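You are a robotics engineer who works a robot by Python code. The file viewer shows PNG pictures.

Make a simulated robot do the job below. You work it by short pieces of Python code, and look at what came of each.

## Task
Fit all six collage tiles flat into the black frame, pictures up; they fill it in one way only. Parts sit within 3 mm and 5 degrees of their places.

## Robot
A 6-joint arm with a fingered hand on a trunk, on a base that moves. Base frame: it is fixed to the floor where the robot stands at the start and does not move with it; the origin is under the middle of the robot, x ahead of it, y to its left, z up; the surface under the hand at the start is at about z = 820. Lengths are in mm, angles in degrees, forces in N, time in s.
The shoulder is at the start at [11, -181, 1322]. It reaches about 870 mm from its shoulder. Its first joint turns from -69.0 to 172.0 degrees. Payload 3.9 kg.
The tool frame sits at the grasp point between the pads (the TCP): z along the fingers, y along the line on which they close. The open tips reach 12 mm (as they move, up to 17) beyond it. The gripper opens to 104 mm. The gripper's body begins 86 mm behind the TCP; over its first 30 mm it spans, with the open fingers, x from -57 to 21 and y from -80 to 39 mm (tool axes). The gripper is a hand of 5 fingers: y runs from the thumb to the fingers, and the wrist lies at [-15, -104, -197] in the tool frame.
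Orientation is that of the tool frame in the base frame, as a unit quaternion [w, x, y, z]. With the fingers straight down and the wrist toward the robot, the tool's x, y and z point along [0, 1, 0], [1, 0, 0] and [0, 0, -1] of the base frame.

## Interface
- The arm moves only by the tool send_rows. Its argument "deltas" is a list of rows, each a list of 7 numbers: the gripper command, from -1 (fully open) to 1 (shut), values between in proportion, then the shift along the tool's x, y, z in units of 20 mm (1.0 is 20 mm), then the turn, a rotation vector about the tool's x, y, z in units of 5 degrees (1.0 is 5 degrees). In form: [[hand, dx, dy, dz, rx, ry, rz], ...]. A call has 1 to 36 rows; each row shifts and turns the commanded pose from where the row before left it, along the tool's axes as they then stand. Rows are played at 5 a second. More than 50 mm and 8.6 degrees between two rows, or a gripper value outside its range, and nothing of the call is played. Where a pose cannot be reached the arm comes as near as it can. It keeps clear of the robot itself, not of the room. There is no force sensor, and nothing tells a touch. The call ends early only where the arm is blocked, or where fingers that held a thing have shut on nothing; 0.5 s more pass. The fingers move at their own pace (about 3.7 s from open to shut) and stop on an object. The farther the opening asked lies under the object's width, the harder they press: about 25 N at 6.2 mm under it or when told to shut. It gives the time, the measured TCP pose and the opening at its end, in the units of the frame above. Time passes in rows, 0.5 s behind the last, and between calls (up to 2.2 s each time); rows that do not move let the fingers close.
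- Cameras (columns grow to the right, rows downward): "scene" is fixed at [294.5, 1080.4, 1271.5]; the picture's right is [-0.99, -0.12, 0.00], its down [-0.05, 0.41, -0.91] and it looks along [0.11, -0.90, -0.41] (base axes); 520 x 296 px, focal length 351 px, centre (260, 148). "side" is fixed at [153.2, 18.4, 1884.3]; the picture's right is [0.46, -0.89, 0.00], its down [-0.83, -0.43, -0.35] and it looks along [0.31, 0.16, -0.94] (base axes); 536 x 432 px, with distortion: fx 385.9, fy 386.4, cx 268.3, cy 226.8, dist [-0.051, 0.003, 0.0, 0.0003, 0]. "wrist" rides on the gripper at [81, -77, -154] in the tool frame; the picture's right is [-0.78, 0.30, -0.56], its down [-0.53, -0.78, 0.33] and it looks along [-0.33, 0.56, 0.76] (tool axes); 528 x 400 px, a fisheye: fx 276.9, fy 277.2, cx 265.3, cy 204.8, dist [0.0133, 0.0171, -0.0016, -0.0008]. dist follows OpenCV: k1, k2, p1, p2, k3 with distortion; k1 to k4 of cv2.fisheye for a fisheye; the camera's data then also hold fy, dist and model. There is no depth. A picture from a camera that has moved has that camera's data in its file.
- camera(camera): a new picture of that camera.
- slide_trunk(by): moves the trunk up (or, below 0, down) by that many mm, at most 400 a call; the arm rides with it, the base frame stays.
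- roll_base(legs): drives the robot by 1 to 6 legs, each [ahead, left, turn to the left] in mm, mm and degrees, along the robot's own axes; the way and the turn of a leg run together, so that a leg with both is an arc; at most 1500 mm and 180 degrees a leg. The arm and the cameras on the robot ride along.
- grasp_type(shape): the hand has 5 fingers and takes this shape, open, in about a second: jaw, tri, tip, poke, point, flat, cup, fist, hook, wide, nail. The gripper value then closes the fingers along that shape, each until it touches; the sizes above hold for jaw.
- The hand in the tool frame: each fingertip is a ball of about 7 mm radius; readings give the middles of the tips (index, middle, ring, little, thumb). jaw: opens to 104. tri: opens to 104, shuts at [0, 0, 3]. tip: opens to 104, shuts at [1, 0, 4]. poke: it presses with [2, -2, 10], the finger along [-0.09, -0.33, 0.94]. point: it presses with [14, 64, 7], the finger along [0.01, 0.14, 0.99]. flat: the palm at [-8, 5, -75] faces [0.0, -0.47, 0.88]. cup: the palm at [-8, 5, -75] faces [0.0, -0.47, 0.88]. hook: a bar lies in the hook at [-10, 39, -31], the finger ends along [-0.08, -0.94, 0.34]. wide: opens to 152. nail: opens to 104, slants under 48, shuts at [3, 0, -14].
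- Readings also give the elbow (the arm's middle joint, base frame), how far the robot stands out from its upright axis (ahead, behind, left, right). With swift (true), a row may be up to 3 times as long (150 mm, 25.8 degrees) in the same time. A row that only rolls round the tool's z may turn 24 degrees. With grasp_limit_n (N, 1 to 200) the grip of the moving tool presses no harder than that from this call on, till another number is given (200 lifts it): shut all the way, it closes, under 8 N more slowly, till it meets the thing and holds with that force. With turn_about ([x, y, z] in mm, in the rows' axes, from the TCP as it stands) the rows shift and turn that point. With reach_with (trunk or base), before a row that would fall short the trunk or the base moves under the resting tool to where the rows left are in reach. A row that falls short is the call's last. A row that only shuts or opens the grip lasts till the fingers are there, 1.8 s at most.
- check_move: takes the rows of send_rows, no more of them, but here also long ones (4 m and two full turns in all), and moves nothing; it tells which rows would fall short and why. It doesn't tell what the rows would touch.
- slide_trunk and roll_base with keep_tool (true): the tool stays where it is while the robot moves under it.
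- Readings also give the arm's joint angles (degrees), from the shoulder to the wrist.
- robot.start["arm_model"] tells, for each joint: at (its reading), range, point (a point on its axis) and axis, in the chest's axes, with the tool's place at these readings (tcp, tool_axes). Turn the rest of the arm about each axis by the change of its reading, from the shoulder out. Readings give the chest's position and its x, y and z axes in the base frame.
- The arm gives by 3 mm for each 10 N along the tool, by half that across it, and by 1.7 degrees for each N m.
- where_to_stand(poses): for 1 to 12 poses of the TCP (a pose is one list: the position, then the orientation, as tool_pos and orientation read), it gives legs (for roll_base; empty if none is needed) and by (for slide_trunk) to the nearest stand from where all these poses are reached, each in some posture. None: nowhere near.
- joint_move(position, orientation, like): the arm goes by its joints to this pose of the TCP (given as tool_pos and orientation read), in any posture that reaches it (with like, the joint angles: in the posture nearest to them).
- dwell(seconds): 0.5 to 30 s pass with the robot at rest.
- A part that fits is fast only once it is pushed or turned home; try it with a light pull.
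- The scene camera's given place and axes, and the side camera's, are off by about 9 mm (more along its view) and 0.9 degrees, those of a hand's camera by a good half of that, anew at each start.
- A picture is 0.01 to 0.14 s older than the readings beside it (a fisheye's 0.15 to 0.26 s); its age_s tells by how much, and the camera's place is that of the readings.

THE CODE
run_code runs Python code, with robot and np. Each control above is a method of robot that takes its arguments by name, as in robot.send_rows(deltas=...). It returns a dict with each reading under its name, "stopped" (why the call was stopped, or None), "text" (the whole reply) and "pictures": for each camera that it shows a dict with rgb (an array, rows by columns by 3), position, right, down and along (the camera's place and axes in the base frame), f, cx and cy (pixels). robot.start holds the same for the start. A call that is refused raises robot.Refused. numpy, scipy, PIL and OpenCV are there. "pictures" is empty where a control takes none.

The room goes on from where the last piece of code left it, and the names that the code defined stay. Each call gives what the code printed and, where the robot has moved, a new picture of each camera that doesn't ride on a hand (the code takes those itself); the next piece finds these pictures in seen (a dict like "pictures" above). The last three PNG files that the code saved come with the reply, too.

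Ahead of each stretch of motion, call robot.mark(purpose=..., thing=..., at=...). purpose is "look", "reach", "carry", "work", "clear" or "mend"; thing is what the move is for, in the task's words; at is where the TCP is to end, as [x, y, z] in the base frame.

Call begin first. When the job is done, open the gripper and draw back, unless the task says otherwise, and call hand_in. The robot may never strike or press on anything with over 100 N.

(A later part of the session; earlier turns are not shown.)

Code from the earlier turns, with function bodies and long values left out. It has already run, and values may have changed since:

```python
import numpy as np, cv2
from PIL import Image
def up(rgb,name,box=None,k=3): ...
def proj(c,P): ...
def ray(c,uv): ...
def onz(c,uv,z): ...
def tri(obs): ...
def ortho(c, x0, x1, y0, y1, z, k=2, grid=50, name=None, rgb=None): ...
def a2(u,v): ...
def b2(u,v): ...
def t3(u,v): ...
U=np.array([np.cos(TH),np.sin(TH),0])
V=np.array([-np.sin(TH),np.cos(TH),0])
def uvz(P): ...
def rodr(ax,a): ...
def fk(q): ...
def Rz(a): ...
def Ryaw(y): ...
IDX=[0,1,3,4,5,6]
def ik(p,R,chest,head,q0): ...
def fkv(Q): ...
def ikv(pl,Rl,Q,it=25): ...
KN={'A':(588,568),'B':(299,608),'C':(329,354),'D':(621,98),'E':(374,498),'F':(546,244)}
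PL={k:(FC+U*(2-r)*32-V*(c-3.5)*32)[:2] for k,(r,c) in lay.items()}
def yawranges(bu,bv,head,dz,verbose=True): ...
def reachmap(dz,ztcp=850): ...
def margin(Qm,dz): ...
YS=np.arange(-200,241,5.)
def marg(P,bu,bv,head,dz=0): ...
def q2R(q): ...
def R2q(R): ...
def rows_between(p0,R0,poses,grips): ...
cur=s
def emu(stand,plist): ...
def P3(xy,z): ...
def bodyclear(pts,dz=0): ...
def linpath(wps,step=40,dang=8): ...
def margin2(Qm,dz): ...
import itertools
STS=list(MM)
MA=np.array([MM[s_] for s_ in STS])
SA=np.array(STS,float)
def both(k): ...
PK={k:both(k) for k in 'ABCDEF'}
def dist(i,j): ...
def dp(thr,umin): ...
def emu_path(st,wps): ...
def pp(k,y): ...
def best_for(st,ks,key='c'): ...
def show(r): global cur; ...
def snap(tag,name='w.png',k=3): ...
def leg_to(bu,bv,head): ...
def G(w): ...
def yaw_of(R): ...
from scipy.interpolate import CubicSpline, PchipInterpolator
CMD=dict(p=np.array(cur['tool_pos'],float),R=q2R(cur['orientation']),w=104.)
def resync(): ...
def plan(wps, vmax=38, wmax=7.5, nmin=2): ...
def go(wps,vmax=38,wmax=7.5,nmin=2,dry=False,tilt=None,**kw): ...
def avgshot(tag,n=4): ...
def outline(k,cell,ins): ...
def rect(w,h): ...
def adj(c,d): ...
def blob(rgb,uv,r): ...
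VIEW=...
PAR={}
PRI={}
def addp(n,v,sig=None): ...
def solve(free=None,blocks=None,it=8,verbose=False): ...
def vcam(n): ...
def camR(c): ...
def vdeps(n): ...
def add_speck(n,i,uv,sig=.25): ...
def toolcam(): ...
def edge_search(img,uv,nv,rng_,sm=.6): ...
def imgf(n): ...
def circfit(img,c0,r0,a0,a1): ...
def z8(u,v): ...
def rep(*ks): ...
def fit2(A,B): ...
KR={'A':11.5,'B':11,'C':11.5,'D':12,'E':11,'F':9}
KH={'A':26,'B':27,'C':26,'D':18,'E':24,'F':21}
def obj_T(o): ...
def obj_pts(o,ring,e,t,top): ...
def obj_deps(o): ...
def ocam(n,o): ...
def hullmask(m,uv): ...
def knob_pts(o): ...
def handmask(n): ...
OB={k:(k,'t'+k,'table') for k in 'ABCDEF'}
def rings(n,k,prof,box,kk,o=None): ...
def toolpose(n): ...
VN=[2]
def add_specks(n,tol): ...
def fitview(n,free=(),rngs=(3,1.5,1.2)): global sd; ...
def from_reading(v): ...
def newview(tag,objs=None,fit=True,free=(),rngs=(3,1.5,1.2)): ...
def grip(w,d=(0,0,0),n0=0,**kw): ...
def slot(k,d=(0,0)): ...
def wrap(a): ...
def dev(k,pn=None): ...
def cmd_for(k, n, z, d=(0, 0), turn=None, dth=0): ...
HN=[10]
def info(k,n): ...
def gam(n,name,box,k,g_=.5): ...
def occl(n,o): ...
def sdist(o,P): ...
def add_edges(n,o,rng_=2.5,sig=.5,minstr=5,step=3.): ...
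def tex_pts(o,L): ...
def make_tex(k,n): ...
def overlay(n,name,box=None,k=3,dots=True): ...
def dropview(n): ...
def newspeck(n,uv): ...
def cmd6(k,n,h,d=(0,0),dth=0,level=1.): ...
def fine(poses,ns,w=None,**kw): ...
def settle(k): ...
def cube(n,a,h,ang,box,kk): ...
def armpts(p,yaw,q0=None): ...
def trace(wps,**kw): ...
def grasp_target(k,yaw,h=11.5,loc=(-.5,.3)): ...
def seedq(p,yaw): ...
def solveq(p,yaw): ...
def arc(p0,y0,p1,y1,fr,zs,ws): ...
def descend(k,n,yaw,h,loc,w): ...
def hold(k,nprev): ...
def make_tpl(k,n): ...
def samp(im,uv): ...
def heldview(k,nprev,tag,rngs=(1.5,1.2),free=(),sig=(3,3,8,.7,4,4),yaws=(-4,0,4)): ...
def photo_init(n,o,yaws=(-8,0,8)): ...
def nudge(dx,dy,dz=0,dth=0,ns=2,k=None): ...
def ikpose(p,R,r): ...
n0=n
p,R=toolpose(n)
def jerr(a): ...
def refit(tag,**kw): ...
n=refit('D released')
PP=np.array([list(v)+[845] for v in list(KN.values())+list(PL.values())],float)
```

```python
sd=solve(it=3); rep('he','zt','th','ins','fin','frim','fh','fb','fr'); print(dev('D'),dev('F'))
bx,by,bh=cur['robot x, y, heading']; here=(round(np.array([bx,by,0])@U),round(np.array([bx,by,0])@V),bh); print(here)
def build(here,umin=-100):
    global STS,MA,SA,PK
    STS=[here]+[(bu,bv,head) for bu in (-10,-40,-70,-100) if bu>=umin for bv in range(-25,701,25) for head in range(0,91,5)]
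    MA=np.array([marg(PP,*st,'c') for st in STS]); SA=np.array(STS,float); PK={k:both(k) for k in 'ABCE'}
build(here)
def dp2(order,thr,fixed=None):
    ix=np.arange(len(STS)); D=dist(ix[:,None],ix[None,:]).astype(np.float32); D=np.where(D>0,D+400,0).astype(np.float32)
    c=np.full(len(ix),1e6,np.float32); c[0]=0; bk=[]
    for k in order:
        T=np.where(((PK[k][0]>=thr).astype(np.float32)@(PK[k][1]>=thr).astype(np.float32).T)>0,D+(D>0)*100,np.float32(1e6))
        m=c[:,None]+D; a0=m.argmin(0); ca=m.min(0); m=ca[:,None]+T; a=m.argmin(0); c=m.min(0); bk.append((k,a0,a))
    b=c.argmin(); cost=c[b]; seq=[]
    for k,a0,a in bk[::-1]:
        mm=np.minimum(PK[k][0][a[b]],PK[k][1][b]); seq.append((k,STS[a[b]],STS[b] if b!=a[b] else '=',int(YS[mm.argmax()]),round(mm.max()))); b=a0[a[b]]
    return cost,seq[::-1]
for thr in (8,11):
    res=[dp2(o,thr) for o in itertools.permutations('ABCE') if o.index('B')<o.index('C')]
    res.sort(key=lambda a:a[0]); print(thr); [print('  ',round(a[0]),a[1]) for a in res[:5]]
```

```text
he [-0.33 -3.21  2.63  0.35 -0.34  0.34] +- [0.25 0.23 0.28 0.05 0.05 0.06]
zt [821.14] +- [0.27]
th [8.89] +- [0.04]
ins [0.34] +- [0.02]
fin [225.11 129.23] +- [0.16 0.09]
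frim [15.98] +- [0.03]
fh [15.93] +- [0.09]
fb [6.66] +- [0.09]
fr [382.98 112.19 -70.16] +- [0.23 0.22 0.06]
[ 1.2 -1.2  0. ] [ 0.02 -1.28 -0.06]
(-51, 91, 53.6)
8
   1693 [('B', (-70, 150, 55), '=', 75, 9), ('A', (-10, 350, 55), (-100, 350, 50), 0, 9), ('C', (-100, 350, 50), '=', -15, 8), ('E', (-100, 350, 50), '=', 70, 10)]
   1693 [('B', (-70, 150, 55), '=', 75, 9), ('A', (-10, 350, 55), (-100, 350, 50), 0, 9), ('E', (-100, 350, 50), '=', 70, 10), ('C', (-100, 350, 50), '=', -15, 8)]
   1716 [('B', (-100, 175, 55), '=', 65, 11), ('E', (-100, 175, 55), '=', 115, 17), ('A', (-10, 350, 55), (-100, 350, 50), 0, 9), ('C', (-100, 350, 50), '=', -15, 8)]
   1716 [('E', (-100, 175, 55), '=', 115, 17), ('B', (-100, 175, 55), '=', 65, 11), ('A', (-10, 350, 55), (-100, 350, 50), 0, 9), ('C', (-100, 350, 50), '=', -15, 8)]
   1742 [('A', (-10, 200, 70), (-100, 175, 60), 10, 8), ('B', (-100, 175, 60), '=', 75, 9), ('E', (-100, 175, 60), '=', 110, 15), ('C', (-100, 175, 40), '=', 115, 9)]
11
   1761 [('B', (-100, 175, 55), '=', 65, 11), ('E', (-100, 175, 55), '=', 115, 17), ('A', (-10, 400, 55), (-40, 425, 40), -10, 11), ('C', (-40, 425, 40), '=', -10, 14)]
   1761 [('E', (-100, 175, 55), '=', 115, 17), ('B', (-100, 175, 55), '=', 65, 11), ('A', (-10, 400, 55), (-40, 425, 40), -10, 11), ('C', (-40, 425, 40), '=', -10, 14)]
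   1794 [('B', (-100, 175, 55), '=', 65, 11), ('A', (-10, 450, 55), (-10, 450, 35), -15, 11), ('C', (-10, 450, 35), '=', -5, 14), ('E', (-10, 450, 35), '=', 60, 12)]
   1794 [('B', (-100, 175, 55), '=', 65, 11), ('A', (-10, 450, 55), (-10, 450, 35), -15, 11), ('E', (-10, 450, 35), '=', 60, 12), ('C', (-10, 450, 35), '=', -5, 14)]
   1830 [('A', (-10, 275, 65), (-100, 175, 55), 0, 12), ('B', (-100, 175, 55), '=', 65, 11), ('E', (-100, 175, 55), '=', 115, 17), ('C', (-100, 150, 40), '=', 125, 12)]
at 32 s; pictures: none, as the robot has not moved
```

```python
st2=(-90,175,55); print(best_for(st2,'BE'))
def pre_roll(p,yaw,st):
    bx,by,bh=cur['robot x, y, heading']; return Rz(bh-st[2])@(np.array(p)-(U*st[0]+V*st[1]))+[bx,by,0],yaw+bh-st[2]
def roll(st):
    b0=cur['robot x, y, heading']; r=robot.roll_base(legs=[leg_to(*st)]); show(r); b1=r['robot x, y, heading']; D=Rz(b1[2]-b0[2])
    CMD['p']=D@(CMD['p']-P3(b0,0))+P3(b1,0); CMD['R']=D@CMD['R']; print('stand',uvz(P3(b1,0))[:2],b1[2],'cmd-read',(CMD['p']-r['tool_pos']).round(1)); return r
yE=112; tg=grasp_target('E',yE); pt,yt=pre_roll(tg+[0,0,45],yE,st2); p0=CMD['p'].copy(); y0=yaw_of(CMD['R'])
wps=[(p0+[-1,-1.5,24],y0,32)]+arc(p0+[0,0,40],y0,pt,yt,[.1,.35,.7],[889,894,893],[32,36,42])+[(pt,yt,44)]
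trace(wps,wmax=8)
robot.mark(purpose='reach',thing='green collage tile with the cork knob',at=[float(a) for a in tg.round()])
r=go(wps,wmax=8)
if r and not r['stopped']:
    r=roll(st2)
    n=newview('E hover',rngs=(4,2,1.2)); overlay(n,'a.png',None,3)
```

```text
{'B': (np.float64(9.8), 70), 'E': (np.float64(15.5), 120)}
[371. 105. 862.  17.  32.] [-25.  16.   0. 124. -12. -72.  49.] 0.0 elbow [  18. -195. 1022.] wrist [ 280.  -34. 1059.] fore [ 253.   16. 1033.]
[378. 118. 883.  20.  32.] [-23.  18.   0. 126.  -9. -75.  46.] 0.0 elbow [  36. -195. 1021.] wrist [ 291.  -30. 1080.] fore [ 264.   21. 1056.]
[394. 149. 889.  27.  32.] [-17.  19.   0. 124.  -4. -75.  37.] 0.0 elbow [  64. -180. 1014.] wrist [ 319.  -19. 1087.] fore [ 291.   33. 1067.]
[408. 179. 892.  35.  33.] [-11.  19.   0. 120.   2. -74.  28.] 0.0 elbow [  90. -162. 1009.] wrist [ 348.   -9. 1089.] fore [ 319.   46. 1075.]
[421. 209. 894.  42.  35.] [ -6.  18.   0. 116.   7. -74.  19.] 0.0 elbow [ 114. -144. 1007.] wrist [ 376.    3. 1091.] fore [ 346.   58. 1082.]
[431. 237. 894.  50.  36.] [ -0.  18.   0. 112.  12. -74.  10.] 0.0 elbow [ 136. -124. 1007.] wrist [ 402.   15. 1091.] fore [ 372.   70. 1089.]
[439. 264. 894.  58.  38.] [  5.  17.   0. 107.  17. -74.   1.] 0.0 elbow [ 157. -104. 1009.] wrist [ 429.   27. 1091.] fore [ 398.   82. 1094.]
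[446. 291. 894.  65.  39.] [ 10.  16.   0. 101.  22. -74.  -8.] 0.0 elbow [ 179.  -84. 1014.] wrist [ 455.   41. 1091.] fore [ 425.   95. 1100.]
[452. 316. 893.  73.  41.] [ 16.  15.   0.  95.  26. -75. -17.] 0.0 elbow [ 199.  -64. 1022.] wrist [ 481.   55. 1091.] fore [ 451.  109. 1106.]
[455. 339. 893.  80.  42.] [ 21.  14.   0.  89.  30. -76. -26.] 0.0 elbow [ 218.  -44. 1032.] wrist [ 504.   70. 1090.] fore [ 475.  123. 1110.]
[455. 360. 893.  88.  43.] [ 25.  13.   0.  83.  33. -78. -35.] 0.0 elbow [ 234.  -25. 1043.] wrist [ 524.   86. 1090.] fore [ 497.  137. 1115.]
[454. 380. 892.  95.  43.] [ 30.  12.   0.  76.  36. -79. -43.] 0.0 elbow [ 251.   -6. 1058.] wrist [ 544.  102. 1089.] fore [ 518.  152. 1118.]
[453. 397. 891. 103.  44.] [ 36.  11.   0.  68.  38. -81. -52.] 0.0 elbow [ 267.   13. 1075.] wrist [ 563.  119. 1088.] fore [ 540.  167. 1120.]
[452. 408. 891. 108.  44.] [ 39.  10.   0.  62.  39. -82. -58.] 0.0 elbow [ 278.   26. 1089.] wrist [ 575.  130. 1088.] fore [ 553.  178. 1122.]
[451. 413. 890. 111.  44.] [ 41.   9.   0.  59.  40. -82. -61.] 0.0 elbow [ 283.   32. 1096.] wrist [ 580.  136. 1087.] fore [ 560.  184. 1122.]
t 36.7 pos [447.9, 413.6, 892.8] yaw 110.51 zaxis [ 0.0023 -0.0016 -1.    ] w 41.4 stopped None base [-78.3, 68.5, 53.6] q [39.5, 9.2, 0.0, 62.7, 38.9, -83.2, -59.4] chestz 1321.6
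15 rows; cmd [451.17 413.26 890.23] err [-3.27  0.34  2.57]
t 38.5 pos [372.7, 492.4, 892.7] yaw 111.79 zaxis [ 0.0047 -0.0032 -1.    ] w 41.5 stopped None base [-144.9, 134.4, 55.1] q [39.5, 9.3, 0.0, 62.9, 39.1, -83.3, -59.4] chestz 1321.3
stand [-92.  174.9] 55.1 cmd-read [ 2.7  0.5 -2.5]
cam pos [(np.float64(324.7), np.float64(389.8), np.float64(1047.3)), (np.float64(324.7), np.float64(389.8), np.float64(1047.3))] diff 1.33
raw cam - reading (array([-1.  , -0.54,  0.44]), array([0.17, 0.07, 0.05]))
w24 E hover specks 5 {'A': (52, 0.16), 'B': (81, 0.09), 'C': (79, 0.18), 'E': (78, 0.25)}
  vis tool [371.53 495.35 893.25] yaw 111.78 tilt [0.25 0.05] | vis-cmd [-3.83  2.45  3.02] -0.32 | vis-read [-1.17  2.95  0.55]
vw24 [-1.4   2.82  0.39  0.06 -0.05 -0.05] +- [0.15 0.21 0.16 0.05 0.03 0.02]
at 38 s; pictures: scene, side, a.png
```

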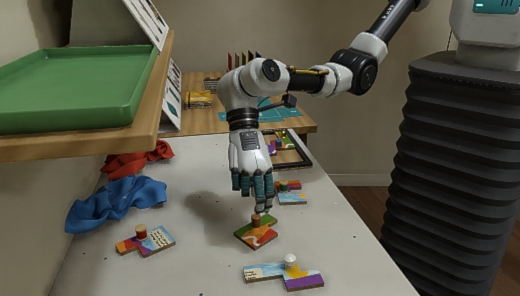

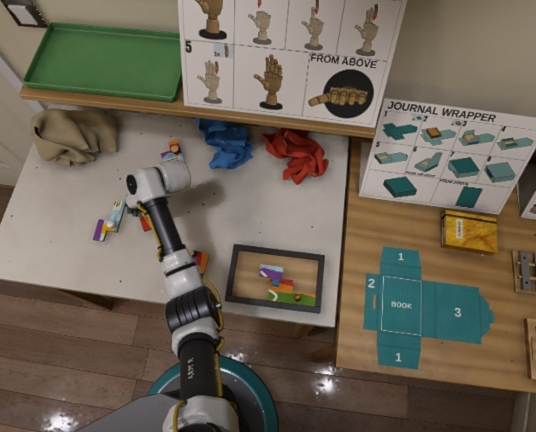

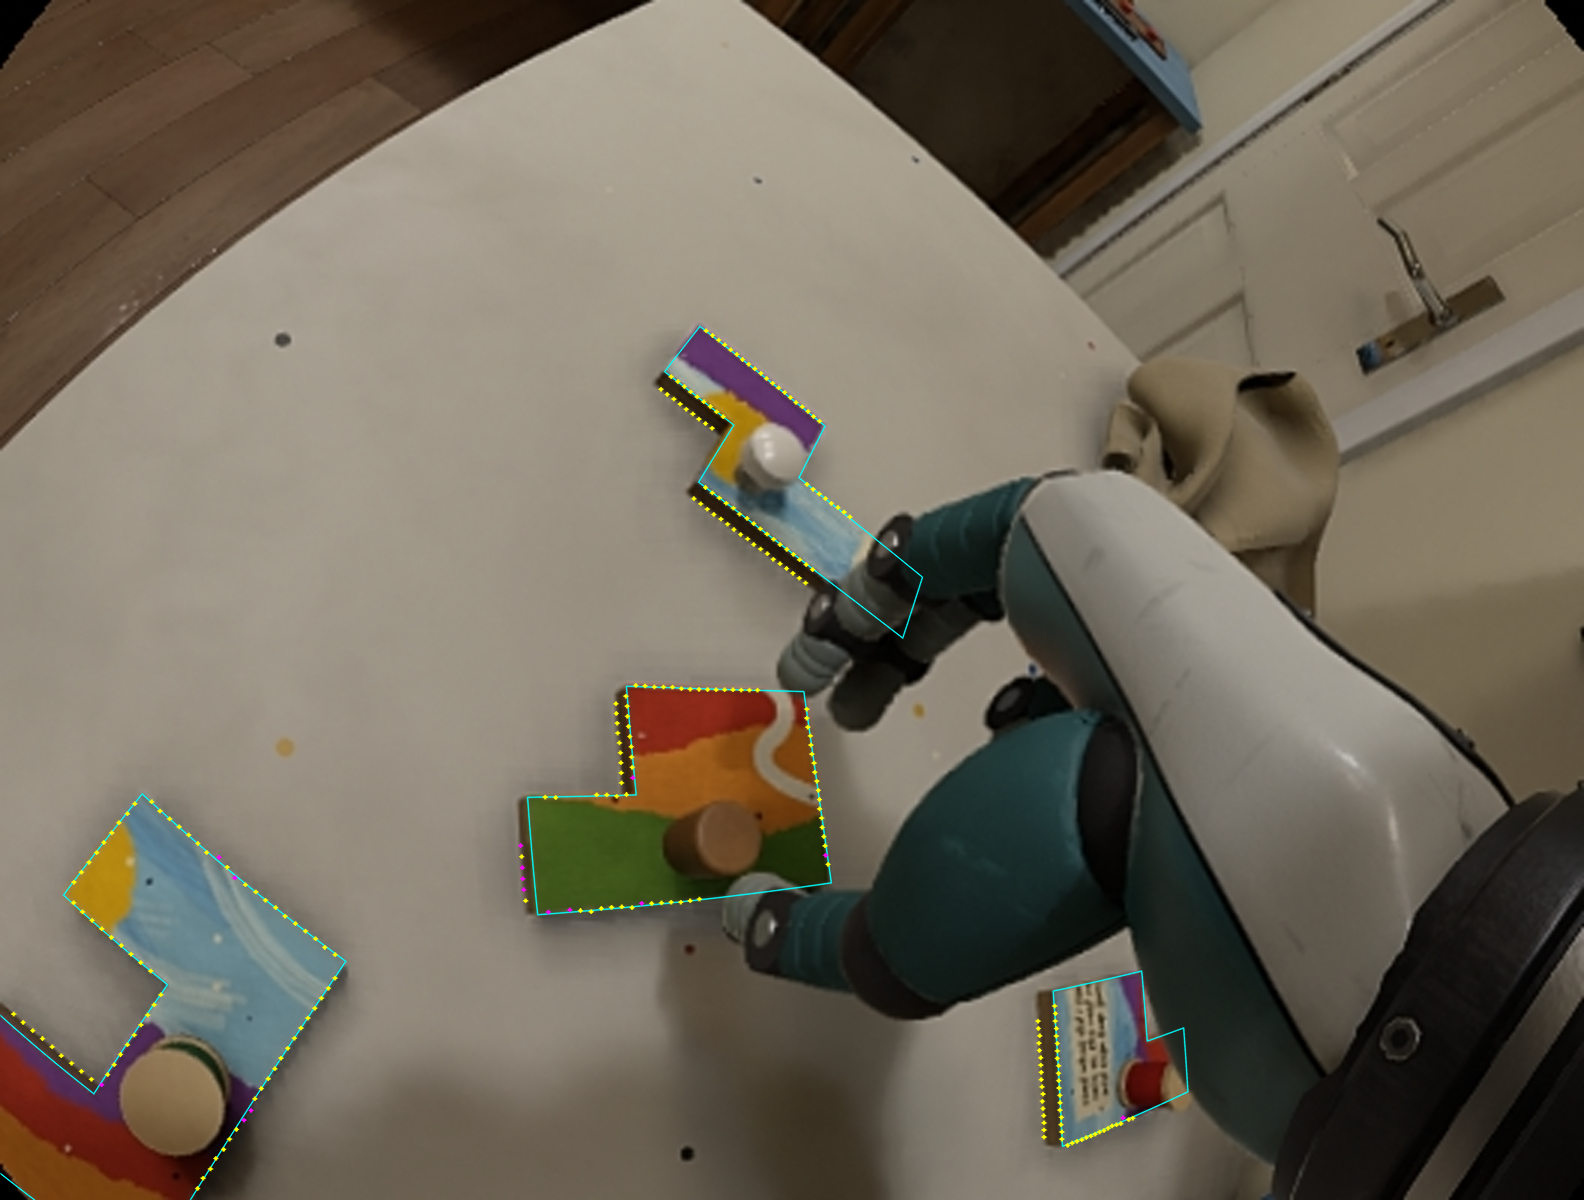

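```python
VOFF=np.zeros(3)
def newview(tag,objs=None,fit=True,free=(),rngs=(3,1.5,1.2)):
    VN[0]+=1; n='w%d'%VN[0]; cs=[robot.camera(camera='wrist')['pictures']['wrist'] for i in range(3)]
    c=dict(cs[-1]); c['rgbf']=np.mean([a['rgb'].astype(np.float32) for a in cs],0); c['rgb']=np.round(c['rgbf']).astype(np.uint8)
    VIEW[n]=dict(cam=c,kind='wrist',r=cur,tag=tag,objs=list(OB.values()) if objs is None else objs,cmd=(CMD['p'].copy(),CMD['R'].copy()))
    d,_=from_reading(VIEW[n]); addp('v'+n,np.r_[VOFF+d/2,0,0,VYAW[0]],[1.5,1.5,.8,.2,.2,.3])
    if fit: fitview(n,free,rngs)
    return n
VYAW=[0.]
PRI['v'+n][1][:]=[3,3,.8,.2,.2,.4]
fitview(n,['tE'],(1.5,1.2)); sd=solve(it=3); rep('he','zt','th','ins','tE','tB','tC','v'+n)
VOFF[:2]=PAR['v'+n][:2]
make_tex('E',n); make_tpl('E',n)
Image.fromarray(np.vstack([rings(n,'E',[(9.5,0),(10,22)],25,10),rings(n,'B',[(8,0),(8,12),(11,17),(.3,24)],25,10),rings('C0','B',[(8,0),(8,12),(11,17),(.3,24)],25,10)])).save('a.png')
```

```text
w24 E hover specks 5 {'A': (53, 0.11), 'B': (81, 0.07), 'C': (58, 0.14), 'E': (56, 0.17)}
  vis tool [371.4  495.71 893.31] yaw 111.79 tilt [ 0.28 -0.13] | vis-cmd [-3.97  2.81  3.08] -0.31 | vis-read [-1.3   3.31  0.61]
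vw24 [-1.59  3.67  0.76 -0.12 -0.07 -0.05] +- [0.16 0.28 0.19 0.06 0.03 0.03]
tE [377.98 493.15  51.78] +- [0.12 0.13 0.2 ]
he [-0.3  -3.25  2.69  0.34 -0.35  0.33] +- [0.24 0.23 0.28 0.05 0.04 0.06]
zt [821.15] +- [0.27]
th [8.87] +- [0.04]
ins [0.34] +- [0.02]
tE [377.94 492.89  51.77] +- [0.41 0.37 0.21]
tB [ 302.91  599.85 -160.57] +- [0.59 0.48 0.16]
tC [332.69 350.58  13.22] +- [0.29 0.28 0.09]
vw24 [-1.57  3.3   0.54 -0.07 -0.06 -0.04] +- [0.5  0.52 0.29 0.08 0.07 0.05]
tex E 153
at 38 s; pictures: a.png
```

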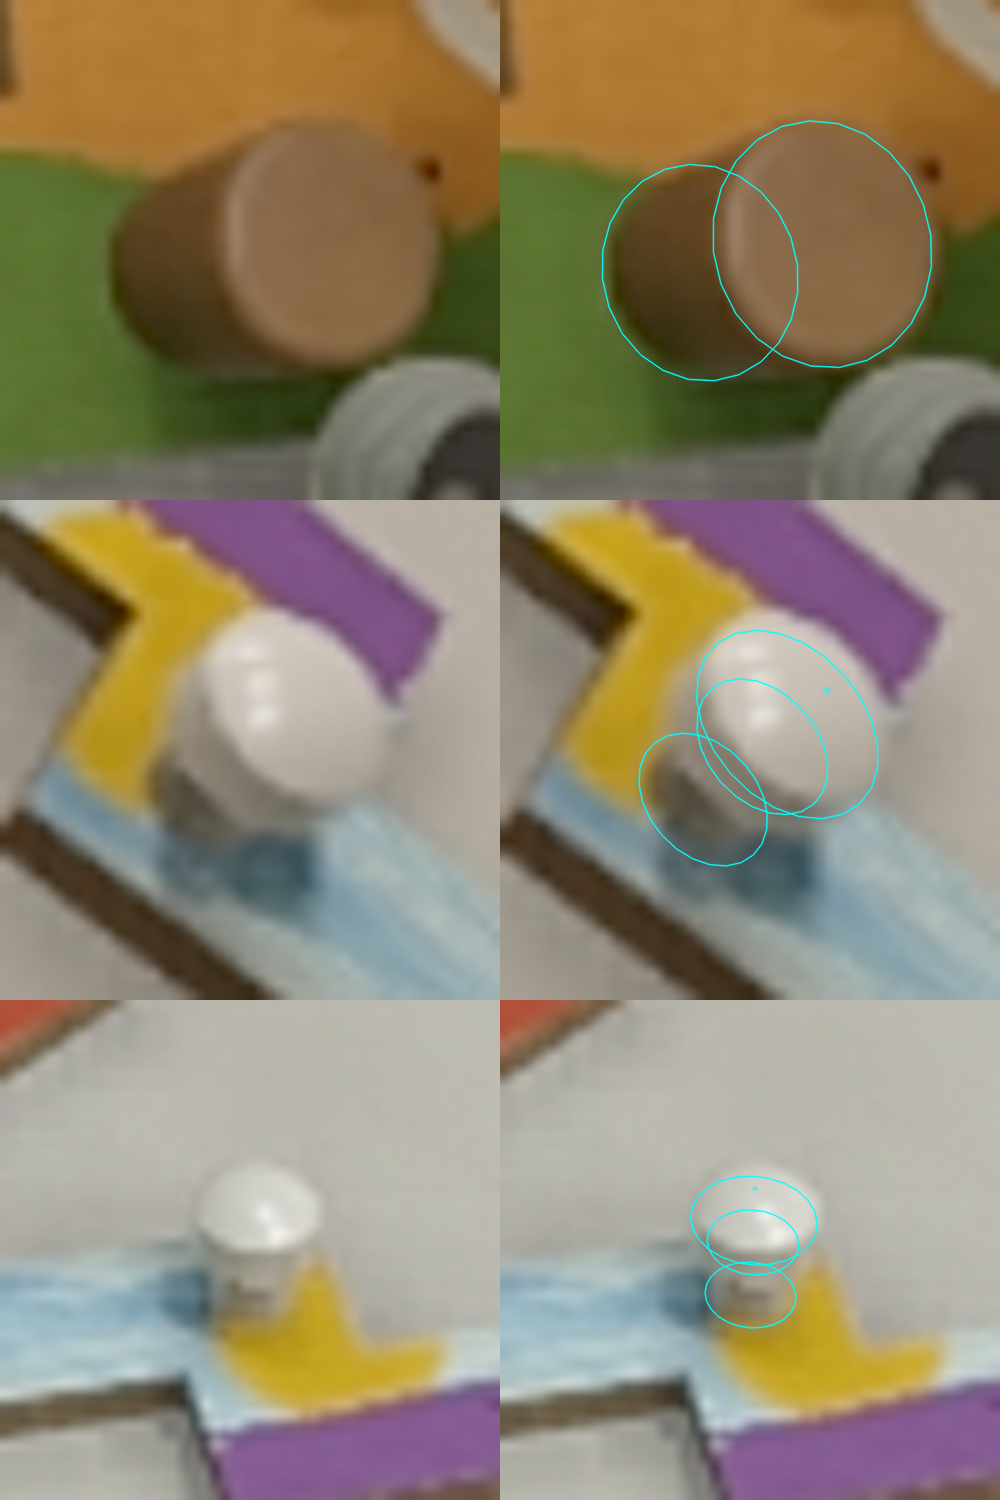

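```python
KR['E']=10.5;KH['E']=23;KR['B']=12;KH['B']=23
def pick(k,n,yaw,h,w,force):
    r=descend(k,n,yaw,h,(0,0),w)
    if r is None: return n
    n=newview(k+' at',rngs=(4,2,1.2)); p,R=toolpose(n); loc=R.T@(P3(PAR['t'+k],PAR['zt'][0]+PAR['th'][0])-p); print('knob in tool',loc.round(2))
    if np.abs(loc[:2]).max()<3.5:
        r=grip(0,R@[loc[0],loc[1],loc[2]-h-3.7],grasp_limit_n=force)
        n=hold(k,n)
    return n
n=pick('E',n,112,11.5,34,18); overlay(n,'a.png',(150,160,350,370),6)
```

```text
t 39.8 pos [379.3, 488.5, 846.3] yaw 111.79 zaxis [ 0.0027 -0.0035 -1.    ] w 34.6 stopped None base [-144.7, 134.1, 55.1] q [41.2, 9.3, 0.0, 51.2, 40.2, -75.8, -66.0] chestz 1322.3
5 rows; cmd [381.92 490.33 842.29] err [-2.62 -1.83  4.01]
w25 E at specks 4 {'A': (22, 0.08), 'B': (89, 0.08), 'C': (67, 0.12), 'E': (58, 0.19)}
  vis tool [380.16 489.25 847.43] yaw 111.76 tilt [ 0.14 -0.04] | vis-cmd [-1.76 -1.08  5.14] -0.55 | vis-read [0.86 0.75 1.13]
vw25 [ 0.78  0.68  1.06  0.05  0.02 -0.07] +- [0.12 0.14 0.14 0.04 0.03 0.02]
knob in tool [ 0.75  4.23 17.4 ]
at 40 s; pictures: scene, side, a.png
```

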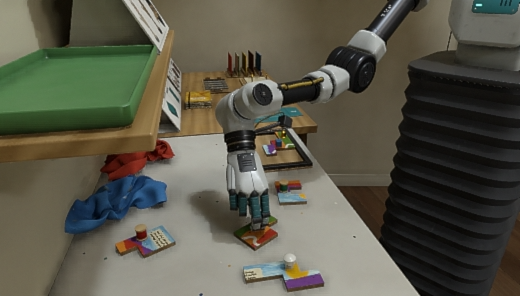

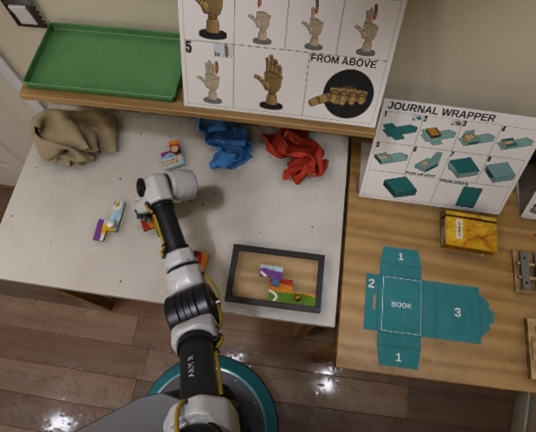

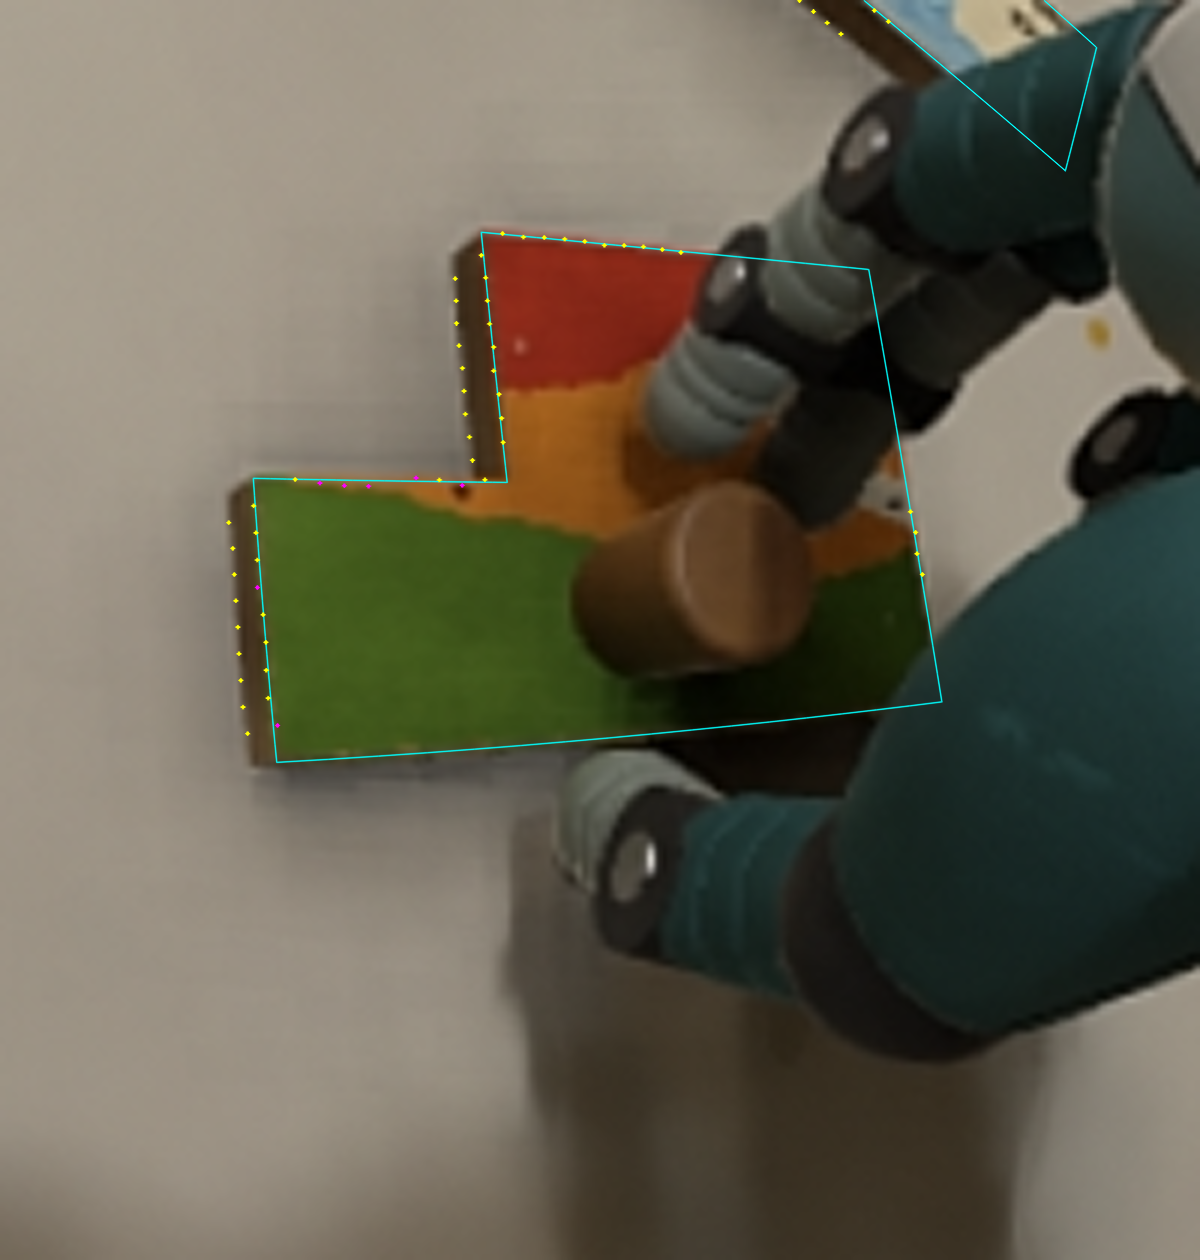

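```python
VOFF[:]=0
n0=n; n=newview('E at2'); dropview(n0); p,R=toolpose(n); loc=R.T@(P3(PAR['tE'],PAR['zt'][0]+PAR['th'][0])-p); print(loc)
r=grip(0,R@[loc[0],loc[1],loc[2]-15.5],grasp_limit_n=18)
n=hold('E',n); overlay(n,'a.png',(150,160,350,370),6)
```

```text
w26 E at2 specks 4 {'A': (22, 0.09), 'B': (89, 0.08), 'C': (67, 0.13), 'E': (58, 0.19)}
  vis tool [380.16 489.22 847.44] yaw 111.75 tilt [ 0.14 -0.03] | vis-cmd [-1.75 -1.11  5.15] -0.55 | vis-read [0.86 0.72 1.14]
vw26 [ 0.79  0.63  1.07  0.05  0.02 -0.07] +- [0.12 0.14 0.14 0.04 0.03 0.02]
[ 0.74277882  4.25839663 17.41215843]
t 40.6 pos [377.4, 492.2, 843.2] yaw 111.79 zaxis [ 0.0047 -0.0032 -1.    ] w 13.3 stopped None base [-144.7, 134.1, 55.1] q [41.5, 8.8, 0.0, 50.3, 39.8, -75.1, -66.2] chestz 1322.3
[[8.7, 13.1, 3.4], [-8.1, 13.4, 3.9], [-25.0, -7.4, -55.3], [-36.3, -7.2, -62.1], [0.5, -15.5, 3.2]]
w27 grip E specks 4 {'A': (21, 0.11), 'B': (85, 0.08), 'C': (57, 0.13), 'E': (55, 0.14)}
  vis tool [377.77 493.47 843.09] yaw 111.73 tilt [0.21 0.  ] | vis-cmd [-1.89 -0.54  2.71] -0.58 | vis-read [ 0.37  1.27 -0.11]
vw27 [ 0.02  1.36 -0.16  0.01 -0.04 -0.13] +- [0.13 0.17 0.17 0.05 0.04 0.03]
hE26 [377.89 492.83  51.81 821.13   0.41   0.3 ] +- [0.12 0.24 0.15 0.36 0.36 0.45]
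  tile E dev [-295.79  172.42  121.97] above table -0.03 | in tool [ 0.2  -0.61 21.96] yaw -59.91 normal [-0.32 -0.57]
at 41 s; pictures: scene, side, a.png
```

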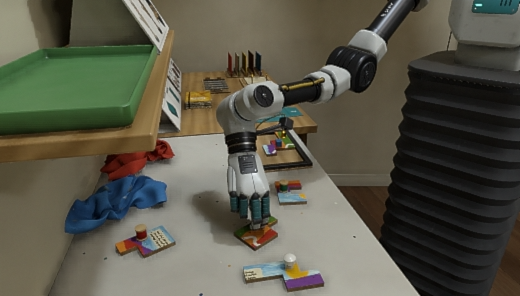

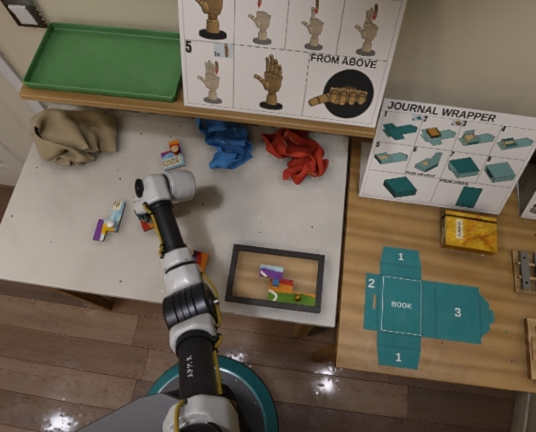

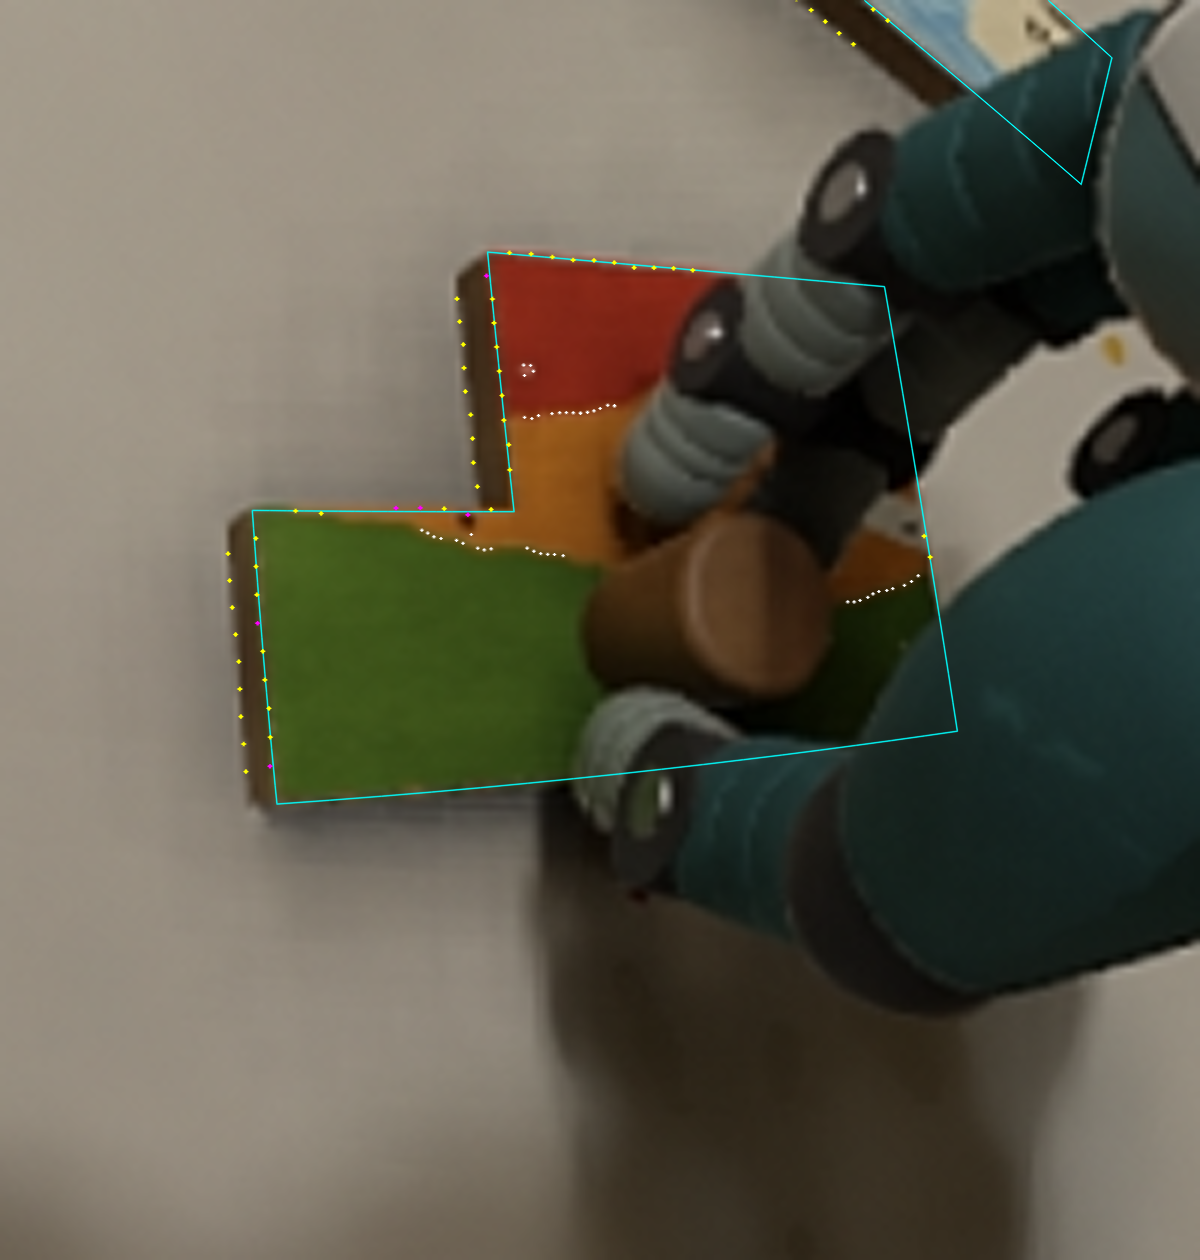

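```python
def tile_clear(k,n,wps,**kw):
    o=OB[k]; Ro,po=obj_T(o); p,R=toolpose(n); cp,cR=VIEW[n]['cmd']; O=outline(k,32,0)[0].astype(np.float32); out=[]
    for x in plan(wps,**kw):
        dy=x[3]-yaw_of(cR); pk=x[:3]+(p-cp)+Rz(dy)@(po-p); Rk=Rz(dy)@Ro; best=(1e9,'')
        for k2,o2 in OB.items():
            if k2 in(k,'fr'): continue
            p2=obj_T(o2)[1]; l=Rk.T@(p2-pk); dh=-cv2.pointPolygonTest(O,(float(l[0]),float(l[1])),True)-(8 if k2=='D' else KR[k2]); dv=pk[2]-(p2[2]+9+KH[k2]); best=min(best,(round(float(np.hypot(max(dh,0),max(dv,0)))),k2))
        out.append('%d%s/h%d'%(best+(pk[2]-PAR['zt'][0],)))
    print(' '.join(out))
zt=PAR['zt'][0]
pt,yt=cmd_for('E',n,zt+26,(0,1.5)); p0=CMD['p'].copy(); y0=yaw_of(CMD['R']); print(pt,yt)
wps=[(p0+[0,0,18],y0,0)]+arc(p0+[0,0,40],y0,pt+[0,0,20],yt,[.12,.35,.6,.85],p0[2]+np.array([48,53,52,48]),[0]*4)+[(pt+[0,0,12]+V*4,yt+1,0),(pt,yt,0)]
trace(wps,vmax=32,wmax=7); tile_clear('E',n,wps,vmax=32,wmax=7); go(wps,vmax=32,wmax=7,dry=True)
```

```text
[320.02574237 156.88249002 866.40326182] -9.663184762798352
[380. 494. 853. 112.   0.] [ 43.   9.   0.  49.  40. -76. -67.] 0.0 elbow [ 250.  133. 1103.] wrist [ 542.  236. 1050.] fore [ 526.  286. 1084.]
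[382. 490. 874. 109.   0.] [ 40.  10.   0.  58.  39. -79. -60.] 0.0 elbow [ 243.  123. 1092.] wrist [ 538.  231. 1071.] fore [ 518.  280. 1105.]
[387. 482. 885. 102.   0.] [ 36.  11.   0.  65.  38. -78. -52.] 0.0 elbow [ 233.  111. 1078.] wrist [ 527.  221. 1082.] fore [ 504.  270. 1113.]
[391. 473. 889.  96.   0.] [ 33.  11.   0.  71.  35. -77. -44.] 0.0 elbow [ 222.  100. 1066.] wrist [ 515.  211. 1086.] fore [ 490.  261. 1115.]
[394. 462. 891.  89.   0.] [ 30.  12.   0.  76.  32. -76. -36.] 0.0 elbow [ 212.   88. 1056.] wrist [ 503.  201. 1088.] fore [ 476.  252. 1114.]
[398. 449. 892.  82.   0.] [ 27.  12.   0.  80.  29. -74. -29.] 0.0 elbow [ 201.   77. 1047.] wrist [ 490.  191. 1090.] fore [ 462.  244. 1111.]
[400. 435. 893.  76.   0.] [ 23.  13.   0.  85.  26. -73. -22.] 0.0 elbow [ 190.   66. 1038.] wrist [ 476.  182. 1090.] fore [ 448.  235. 1108.]
[401. 419. 893.  69.   0.] [ 20.  13.   0.  89.  22. -73. -14.] 0.0 elbow [ 178.   55. 1030.] wrist [ 461.  173. 1091.] fore [ 433.  228. 1103.]
[401. 403. 893.  62.   0.] [ 17.  13.   0.  92.  17. -72.  -6.] 0.0 elbow [ 165.   44. 1023.] wrist [ 445.  165. 1090.] fore [ 417.  220. 1099.]
[399. 384. 893.  56.   0.] [ 14.  13.   0.  96.  13. -72.   1.] 0.0 elbow [ 151.   32. 1017.] wrist [ 428.  156. 1090.] fore [ 400.  212. 1094.]
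[397. 364. 893.  49.   0.] [ 10.  14.   0.  99.   9. -73.   9.] 0.0 elbow [ 138.   20. 1012.] wrist [ 412.  147. 1090.] fore [ 384.  203. 1088.]
[395. 343. 893.  42.   0.] [  7.  14.   0. 102.   5. -73.  16.] 0.0 elbow [ 125.    7. 1008.] wrist [ 396.  138. 1090.] fore [ 369.  194. 1083.]
[392. 321. 892.  35.   0.] [  4.  15.   0. 105.   1. -74.  23.] 0.0 elbow [ 112.   -5. 1006.] wrist [ 380.  130. 1089.] fore [ 354.  186. 1078.]
[386. 298. 892.  29.   0.] [  1.  15.   0. 108.  -3. -76.  31.] 0.0 elbow [  98.  -18. 1004.] wrist [ 362.  121. 1089.] fore [ 337.  177. 1074.]
[377. 274. 891.  22.   0.] [ -3.  15.   0. 111.  -7. -78.  38.] 0.0 elbow [  82.  -30. 1003.] wrist [ 343.  114. 1088.] fore [ 320.  168. 1069.]
[368. 250. 890.  15.   0.] [ -7.  15.   0. 114. -10. -80.  45.] 0.0 elbow [  66.  -43. 1003.] wrist [ 324.  106. 1087.] fore [ 301.  160. 1064.]
[357. 225. 888.   9.   0.] [-10.  15.   0. 117. -14. -82.  52.] 0.0 elbow [  50.  -54. 1004.] wrist [ 306.   99. 1086.] fore [ 284.  151. 1060.]
[342. 200. 887.   2.   0.] [-14.  15.   0. 120. -17. -85.  58.] 0.0 elbow [  30.  -64. 1006.] wrist [ 285.   92. 1084.] fore [ 264.  144. 1055.]
[325. 175. 884.  -5.   0.] [-18.  14.   0. 122. -20. -87.  64.] 0.0 elbow [   9.  -72. 1009.] wrist [ 264.   86. 1081.] fore [ 243.  137. 1050.]
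[319. 159. 876.  -9.   0.] [-20.  14.   0. 122. -22. -88.  69.] 0.0 elbow [  -2.  -80. 1012.] wrist [ 254.   81. 1073.] fore [ 233.  130. 1041.]
[320. 157. 866. -10.   0.] [-21.  14.   0. 120. -22. -86.  70.] 0.0 elbow [  -3.  -81. 1012.] wrist [ 255.   79. 1064.] fore [ 234.  128. 1030.]
65B/h12 71B/h33 80C/h44 75C/h48 68C/h50 60C/h51 52C/h52 43C/h52 32C/h52 23C/h52 18C/h52 17C/h52 17C/h51 20C/h51 30C/h50 48C/h49 65D/h47 42D/h46 27D/h43 12D/h35 9D/h26
21 rows; every row is in reach
[[379.7 494.  852.6 112.3   0. ]
 [382.  490.3 873.7 109.1   0. ]
 [386.7 482.3 884.6 102.4   0. ]
 [390.6 473.  889.1  95.7   0. ]
 [394.4 461.7 891.   89.    0. ]
 [397.8 448.8 892.4  82.3   0. ]
 [400.3 434.7 893.2  75.6   0. ]
 [401.1 419.5 893.4  68.9   0. ]
 [400.6 402.5 893.3  62.2   0. ]
 [399.2 383.7 893.1  55.5   0. ]
 [397.3 363.6 892.9  48.8   0. ]
 [394.9 342.6 892.5  42.1   0. ]
 [391.7 321.1 892.2  35.4   0. ]
 [385.7 298.2 891.6  28.7   0. ]
 [377.4 274.2 890.8  22.    0. ]
 [367.6 249.7 889.7  15.3   0. ]
 [357.  225.2 888.4   8.6   0. ]
 [342.3 200.5 886.7   1.9   0. ]
 [325.3 175.3 883.5  -4.8   0. ]
 [318.8 159.3 876.2  -9.    0. ]
 [320.  156.9 866.4  -9.7   0. ]]
at 41 s; pictures: scene, side
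```

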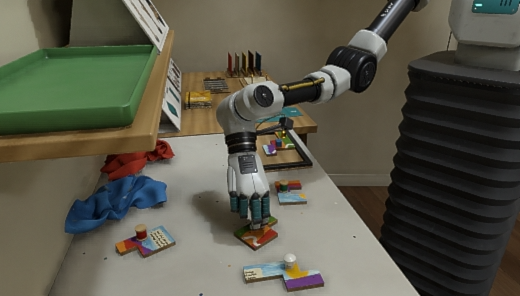

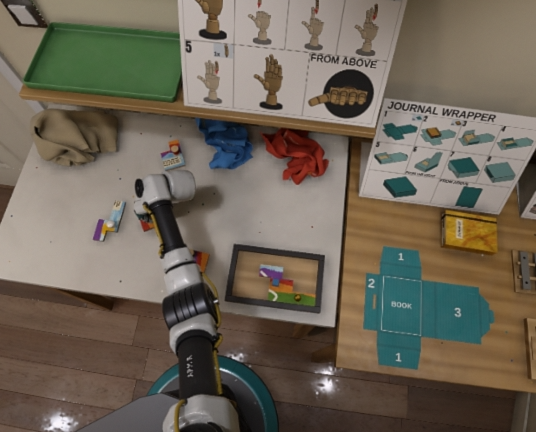

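```python
def plan(wps,vmax=38,wmax=7.5,nmin=2):
    y0=yaw_of(CMD['R']); y0+=360*np.round((wps[0][1]-y0)/360)
    K=np.array([list(CMD['p'])+[y0,CMD['w']]]+[list(p)+[y,w] for p,y,w in wps],float)
    seg=np.maximum(np.maximum(np.linalg.norm(np.diff(K[:,:3],axis=0),axis=1)/vmax,np.abs(np.diff(K[:,3]))/wmax),1e-3)
    sp=PchipInterpolator(np.r_[0,np.cumsum(seg)],K); X=sp(np.linspace(0,seg.sum(),600))
    ds=np.maximum(np.maximum(np.linalg.norm(np.diff(X[:,:3],axis=0),axis=1)/vmax,np.abs(np.diff(X[:,3]))/wmax),1e-9); S=np.r_[0,np.cumsum(ds)]
    n=nmin
    while True:
        i=np.arange(n); v=np.minimum(1,np.minimum((i+1)/2.5,((n-i)/4.0)**1.6))
        if v.sum()>=S[-1]: break
        n+=1
    t=np.cumsum(v)/v.sum()*S[-1]
    return np.stack([np.interp(t,S,X[:,j]) for j in range(5)],1)
robot.mark(purpose='carry',thing='green collage tile with the cork knob',at=[float(a) for a in (pt-[0,0,19]).round()])
r=go(wps,vmax=32,wmax=7); print(r['fingertips'])
n=heldview('E',n,'E over',rngs=(2,1.5,1.2),yaws=(-8,0,8)); overlay(n,'a.png',(0,0,400,400),4); jerr(n);
```

```text
t 46.1 pos [317.1, 157.1, 868.3] yaw -9.98 zaxis [ 0.0069 -0.002  -1.    ] w 10.7 stopped None base [-144.7, 134.1, 55.1] q [-20.4, 11.9, 0.0, 121.1, -24.1, -86.8, 69.1] chestz 1322.3
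22 rows; cmd [320.03 156.88 866.4 ] err [-2.93  0.22  1.9 ]
[[8.2, 11.7, 4.1], [-8.4, 11.8, 4.1], [-24.7, -5.6, -65.2], [-36.6, -5.4, -71.0], [0.8, -14.4, 3.1]]
photo [ 0.52  2.56  0.44 -0.63 10.53  2.57] cost/pt 0.234
w28 E over specks 9 {'C': (44, 0.1), 'D': (23, 0.23), 'E': (55, 0.17), 'fr': (190, 0.13)}
  vis tool [315.86 155.25 869.14] yaw -9.95 tilt [ 0.55 -0.25] | vis-cmd [-4.16 -1.63  2.74] -0.28 | vis-read [-1.24 -1.85  0.84]
vw28 [-1.38 -1.56  0.61 -0.11 -0.05 -0.  ] +- [0.16 0.2  0.18 0.04 0.05 0.03]
hE27 [316.15 155.32 -72.96 847.19   2.48   0.22] +- [0.27 0.28 0.16 0.59 0.7  0.44]
  tile E dev [ 0.72 -0.23 -2.8 ] above table 26.04 | in tool [ 0.17  0.04 21.95] yaw -63.01 normal [-2.56  1.22]
  qcmd [-20.09  13.52 119.78 -22.05 -86.21  69.94] vis-cmd [-0.46 -1.06  0.74 -1.59 -0.16 -0.34]
at 46 s; pictures: scene, side, a.png
```

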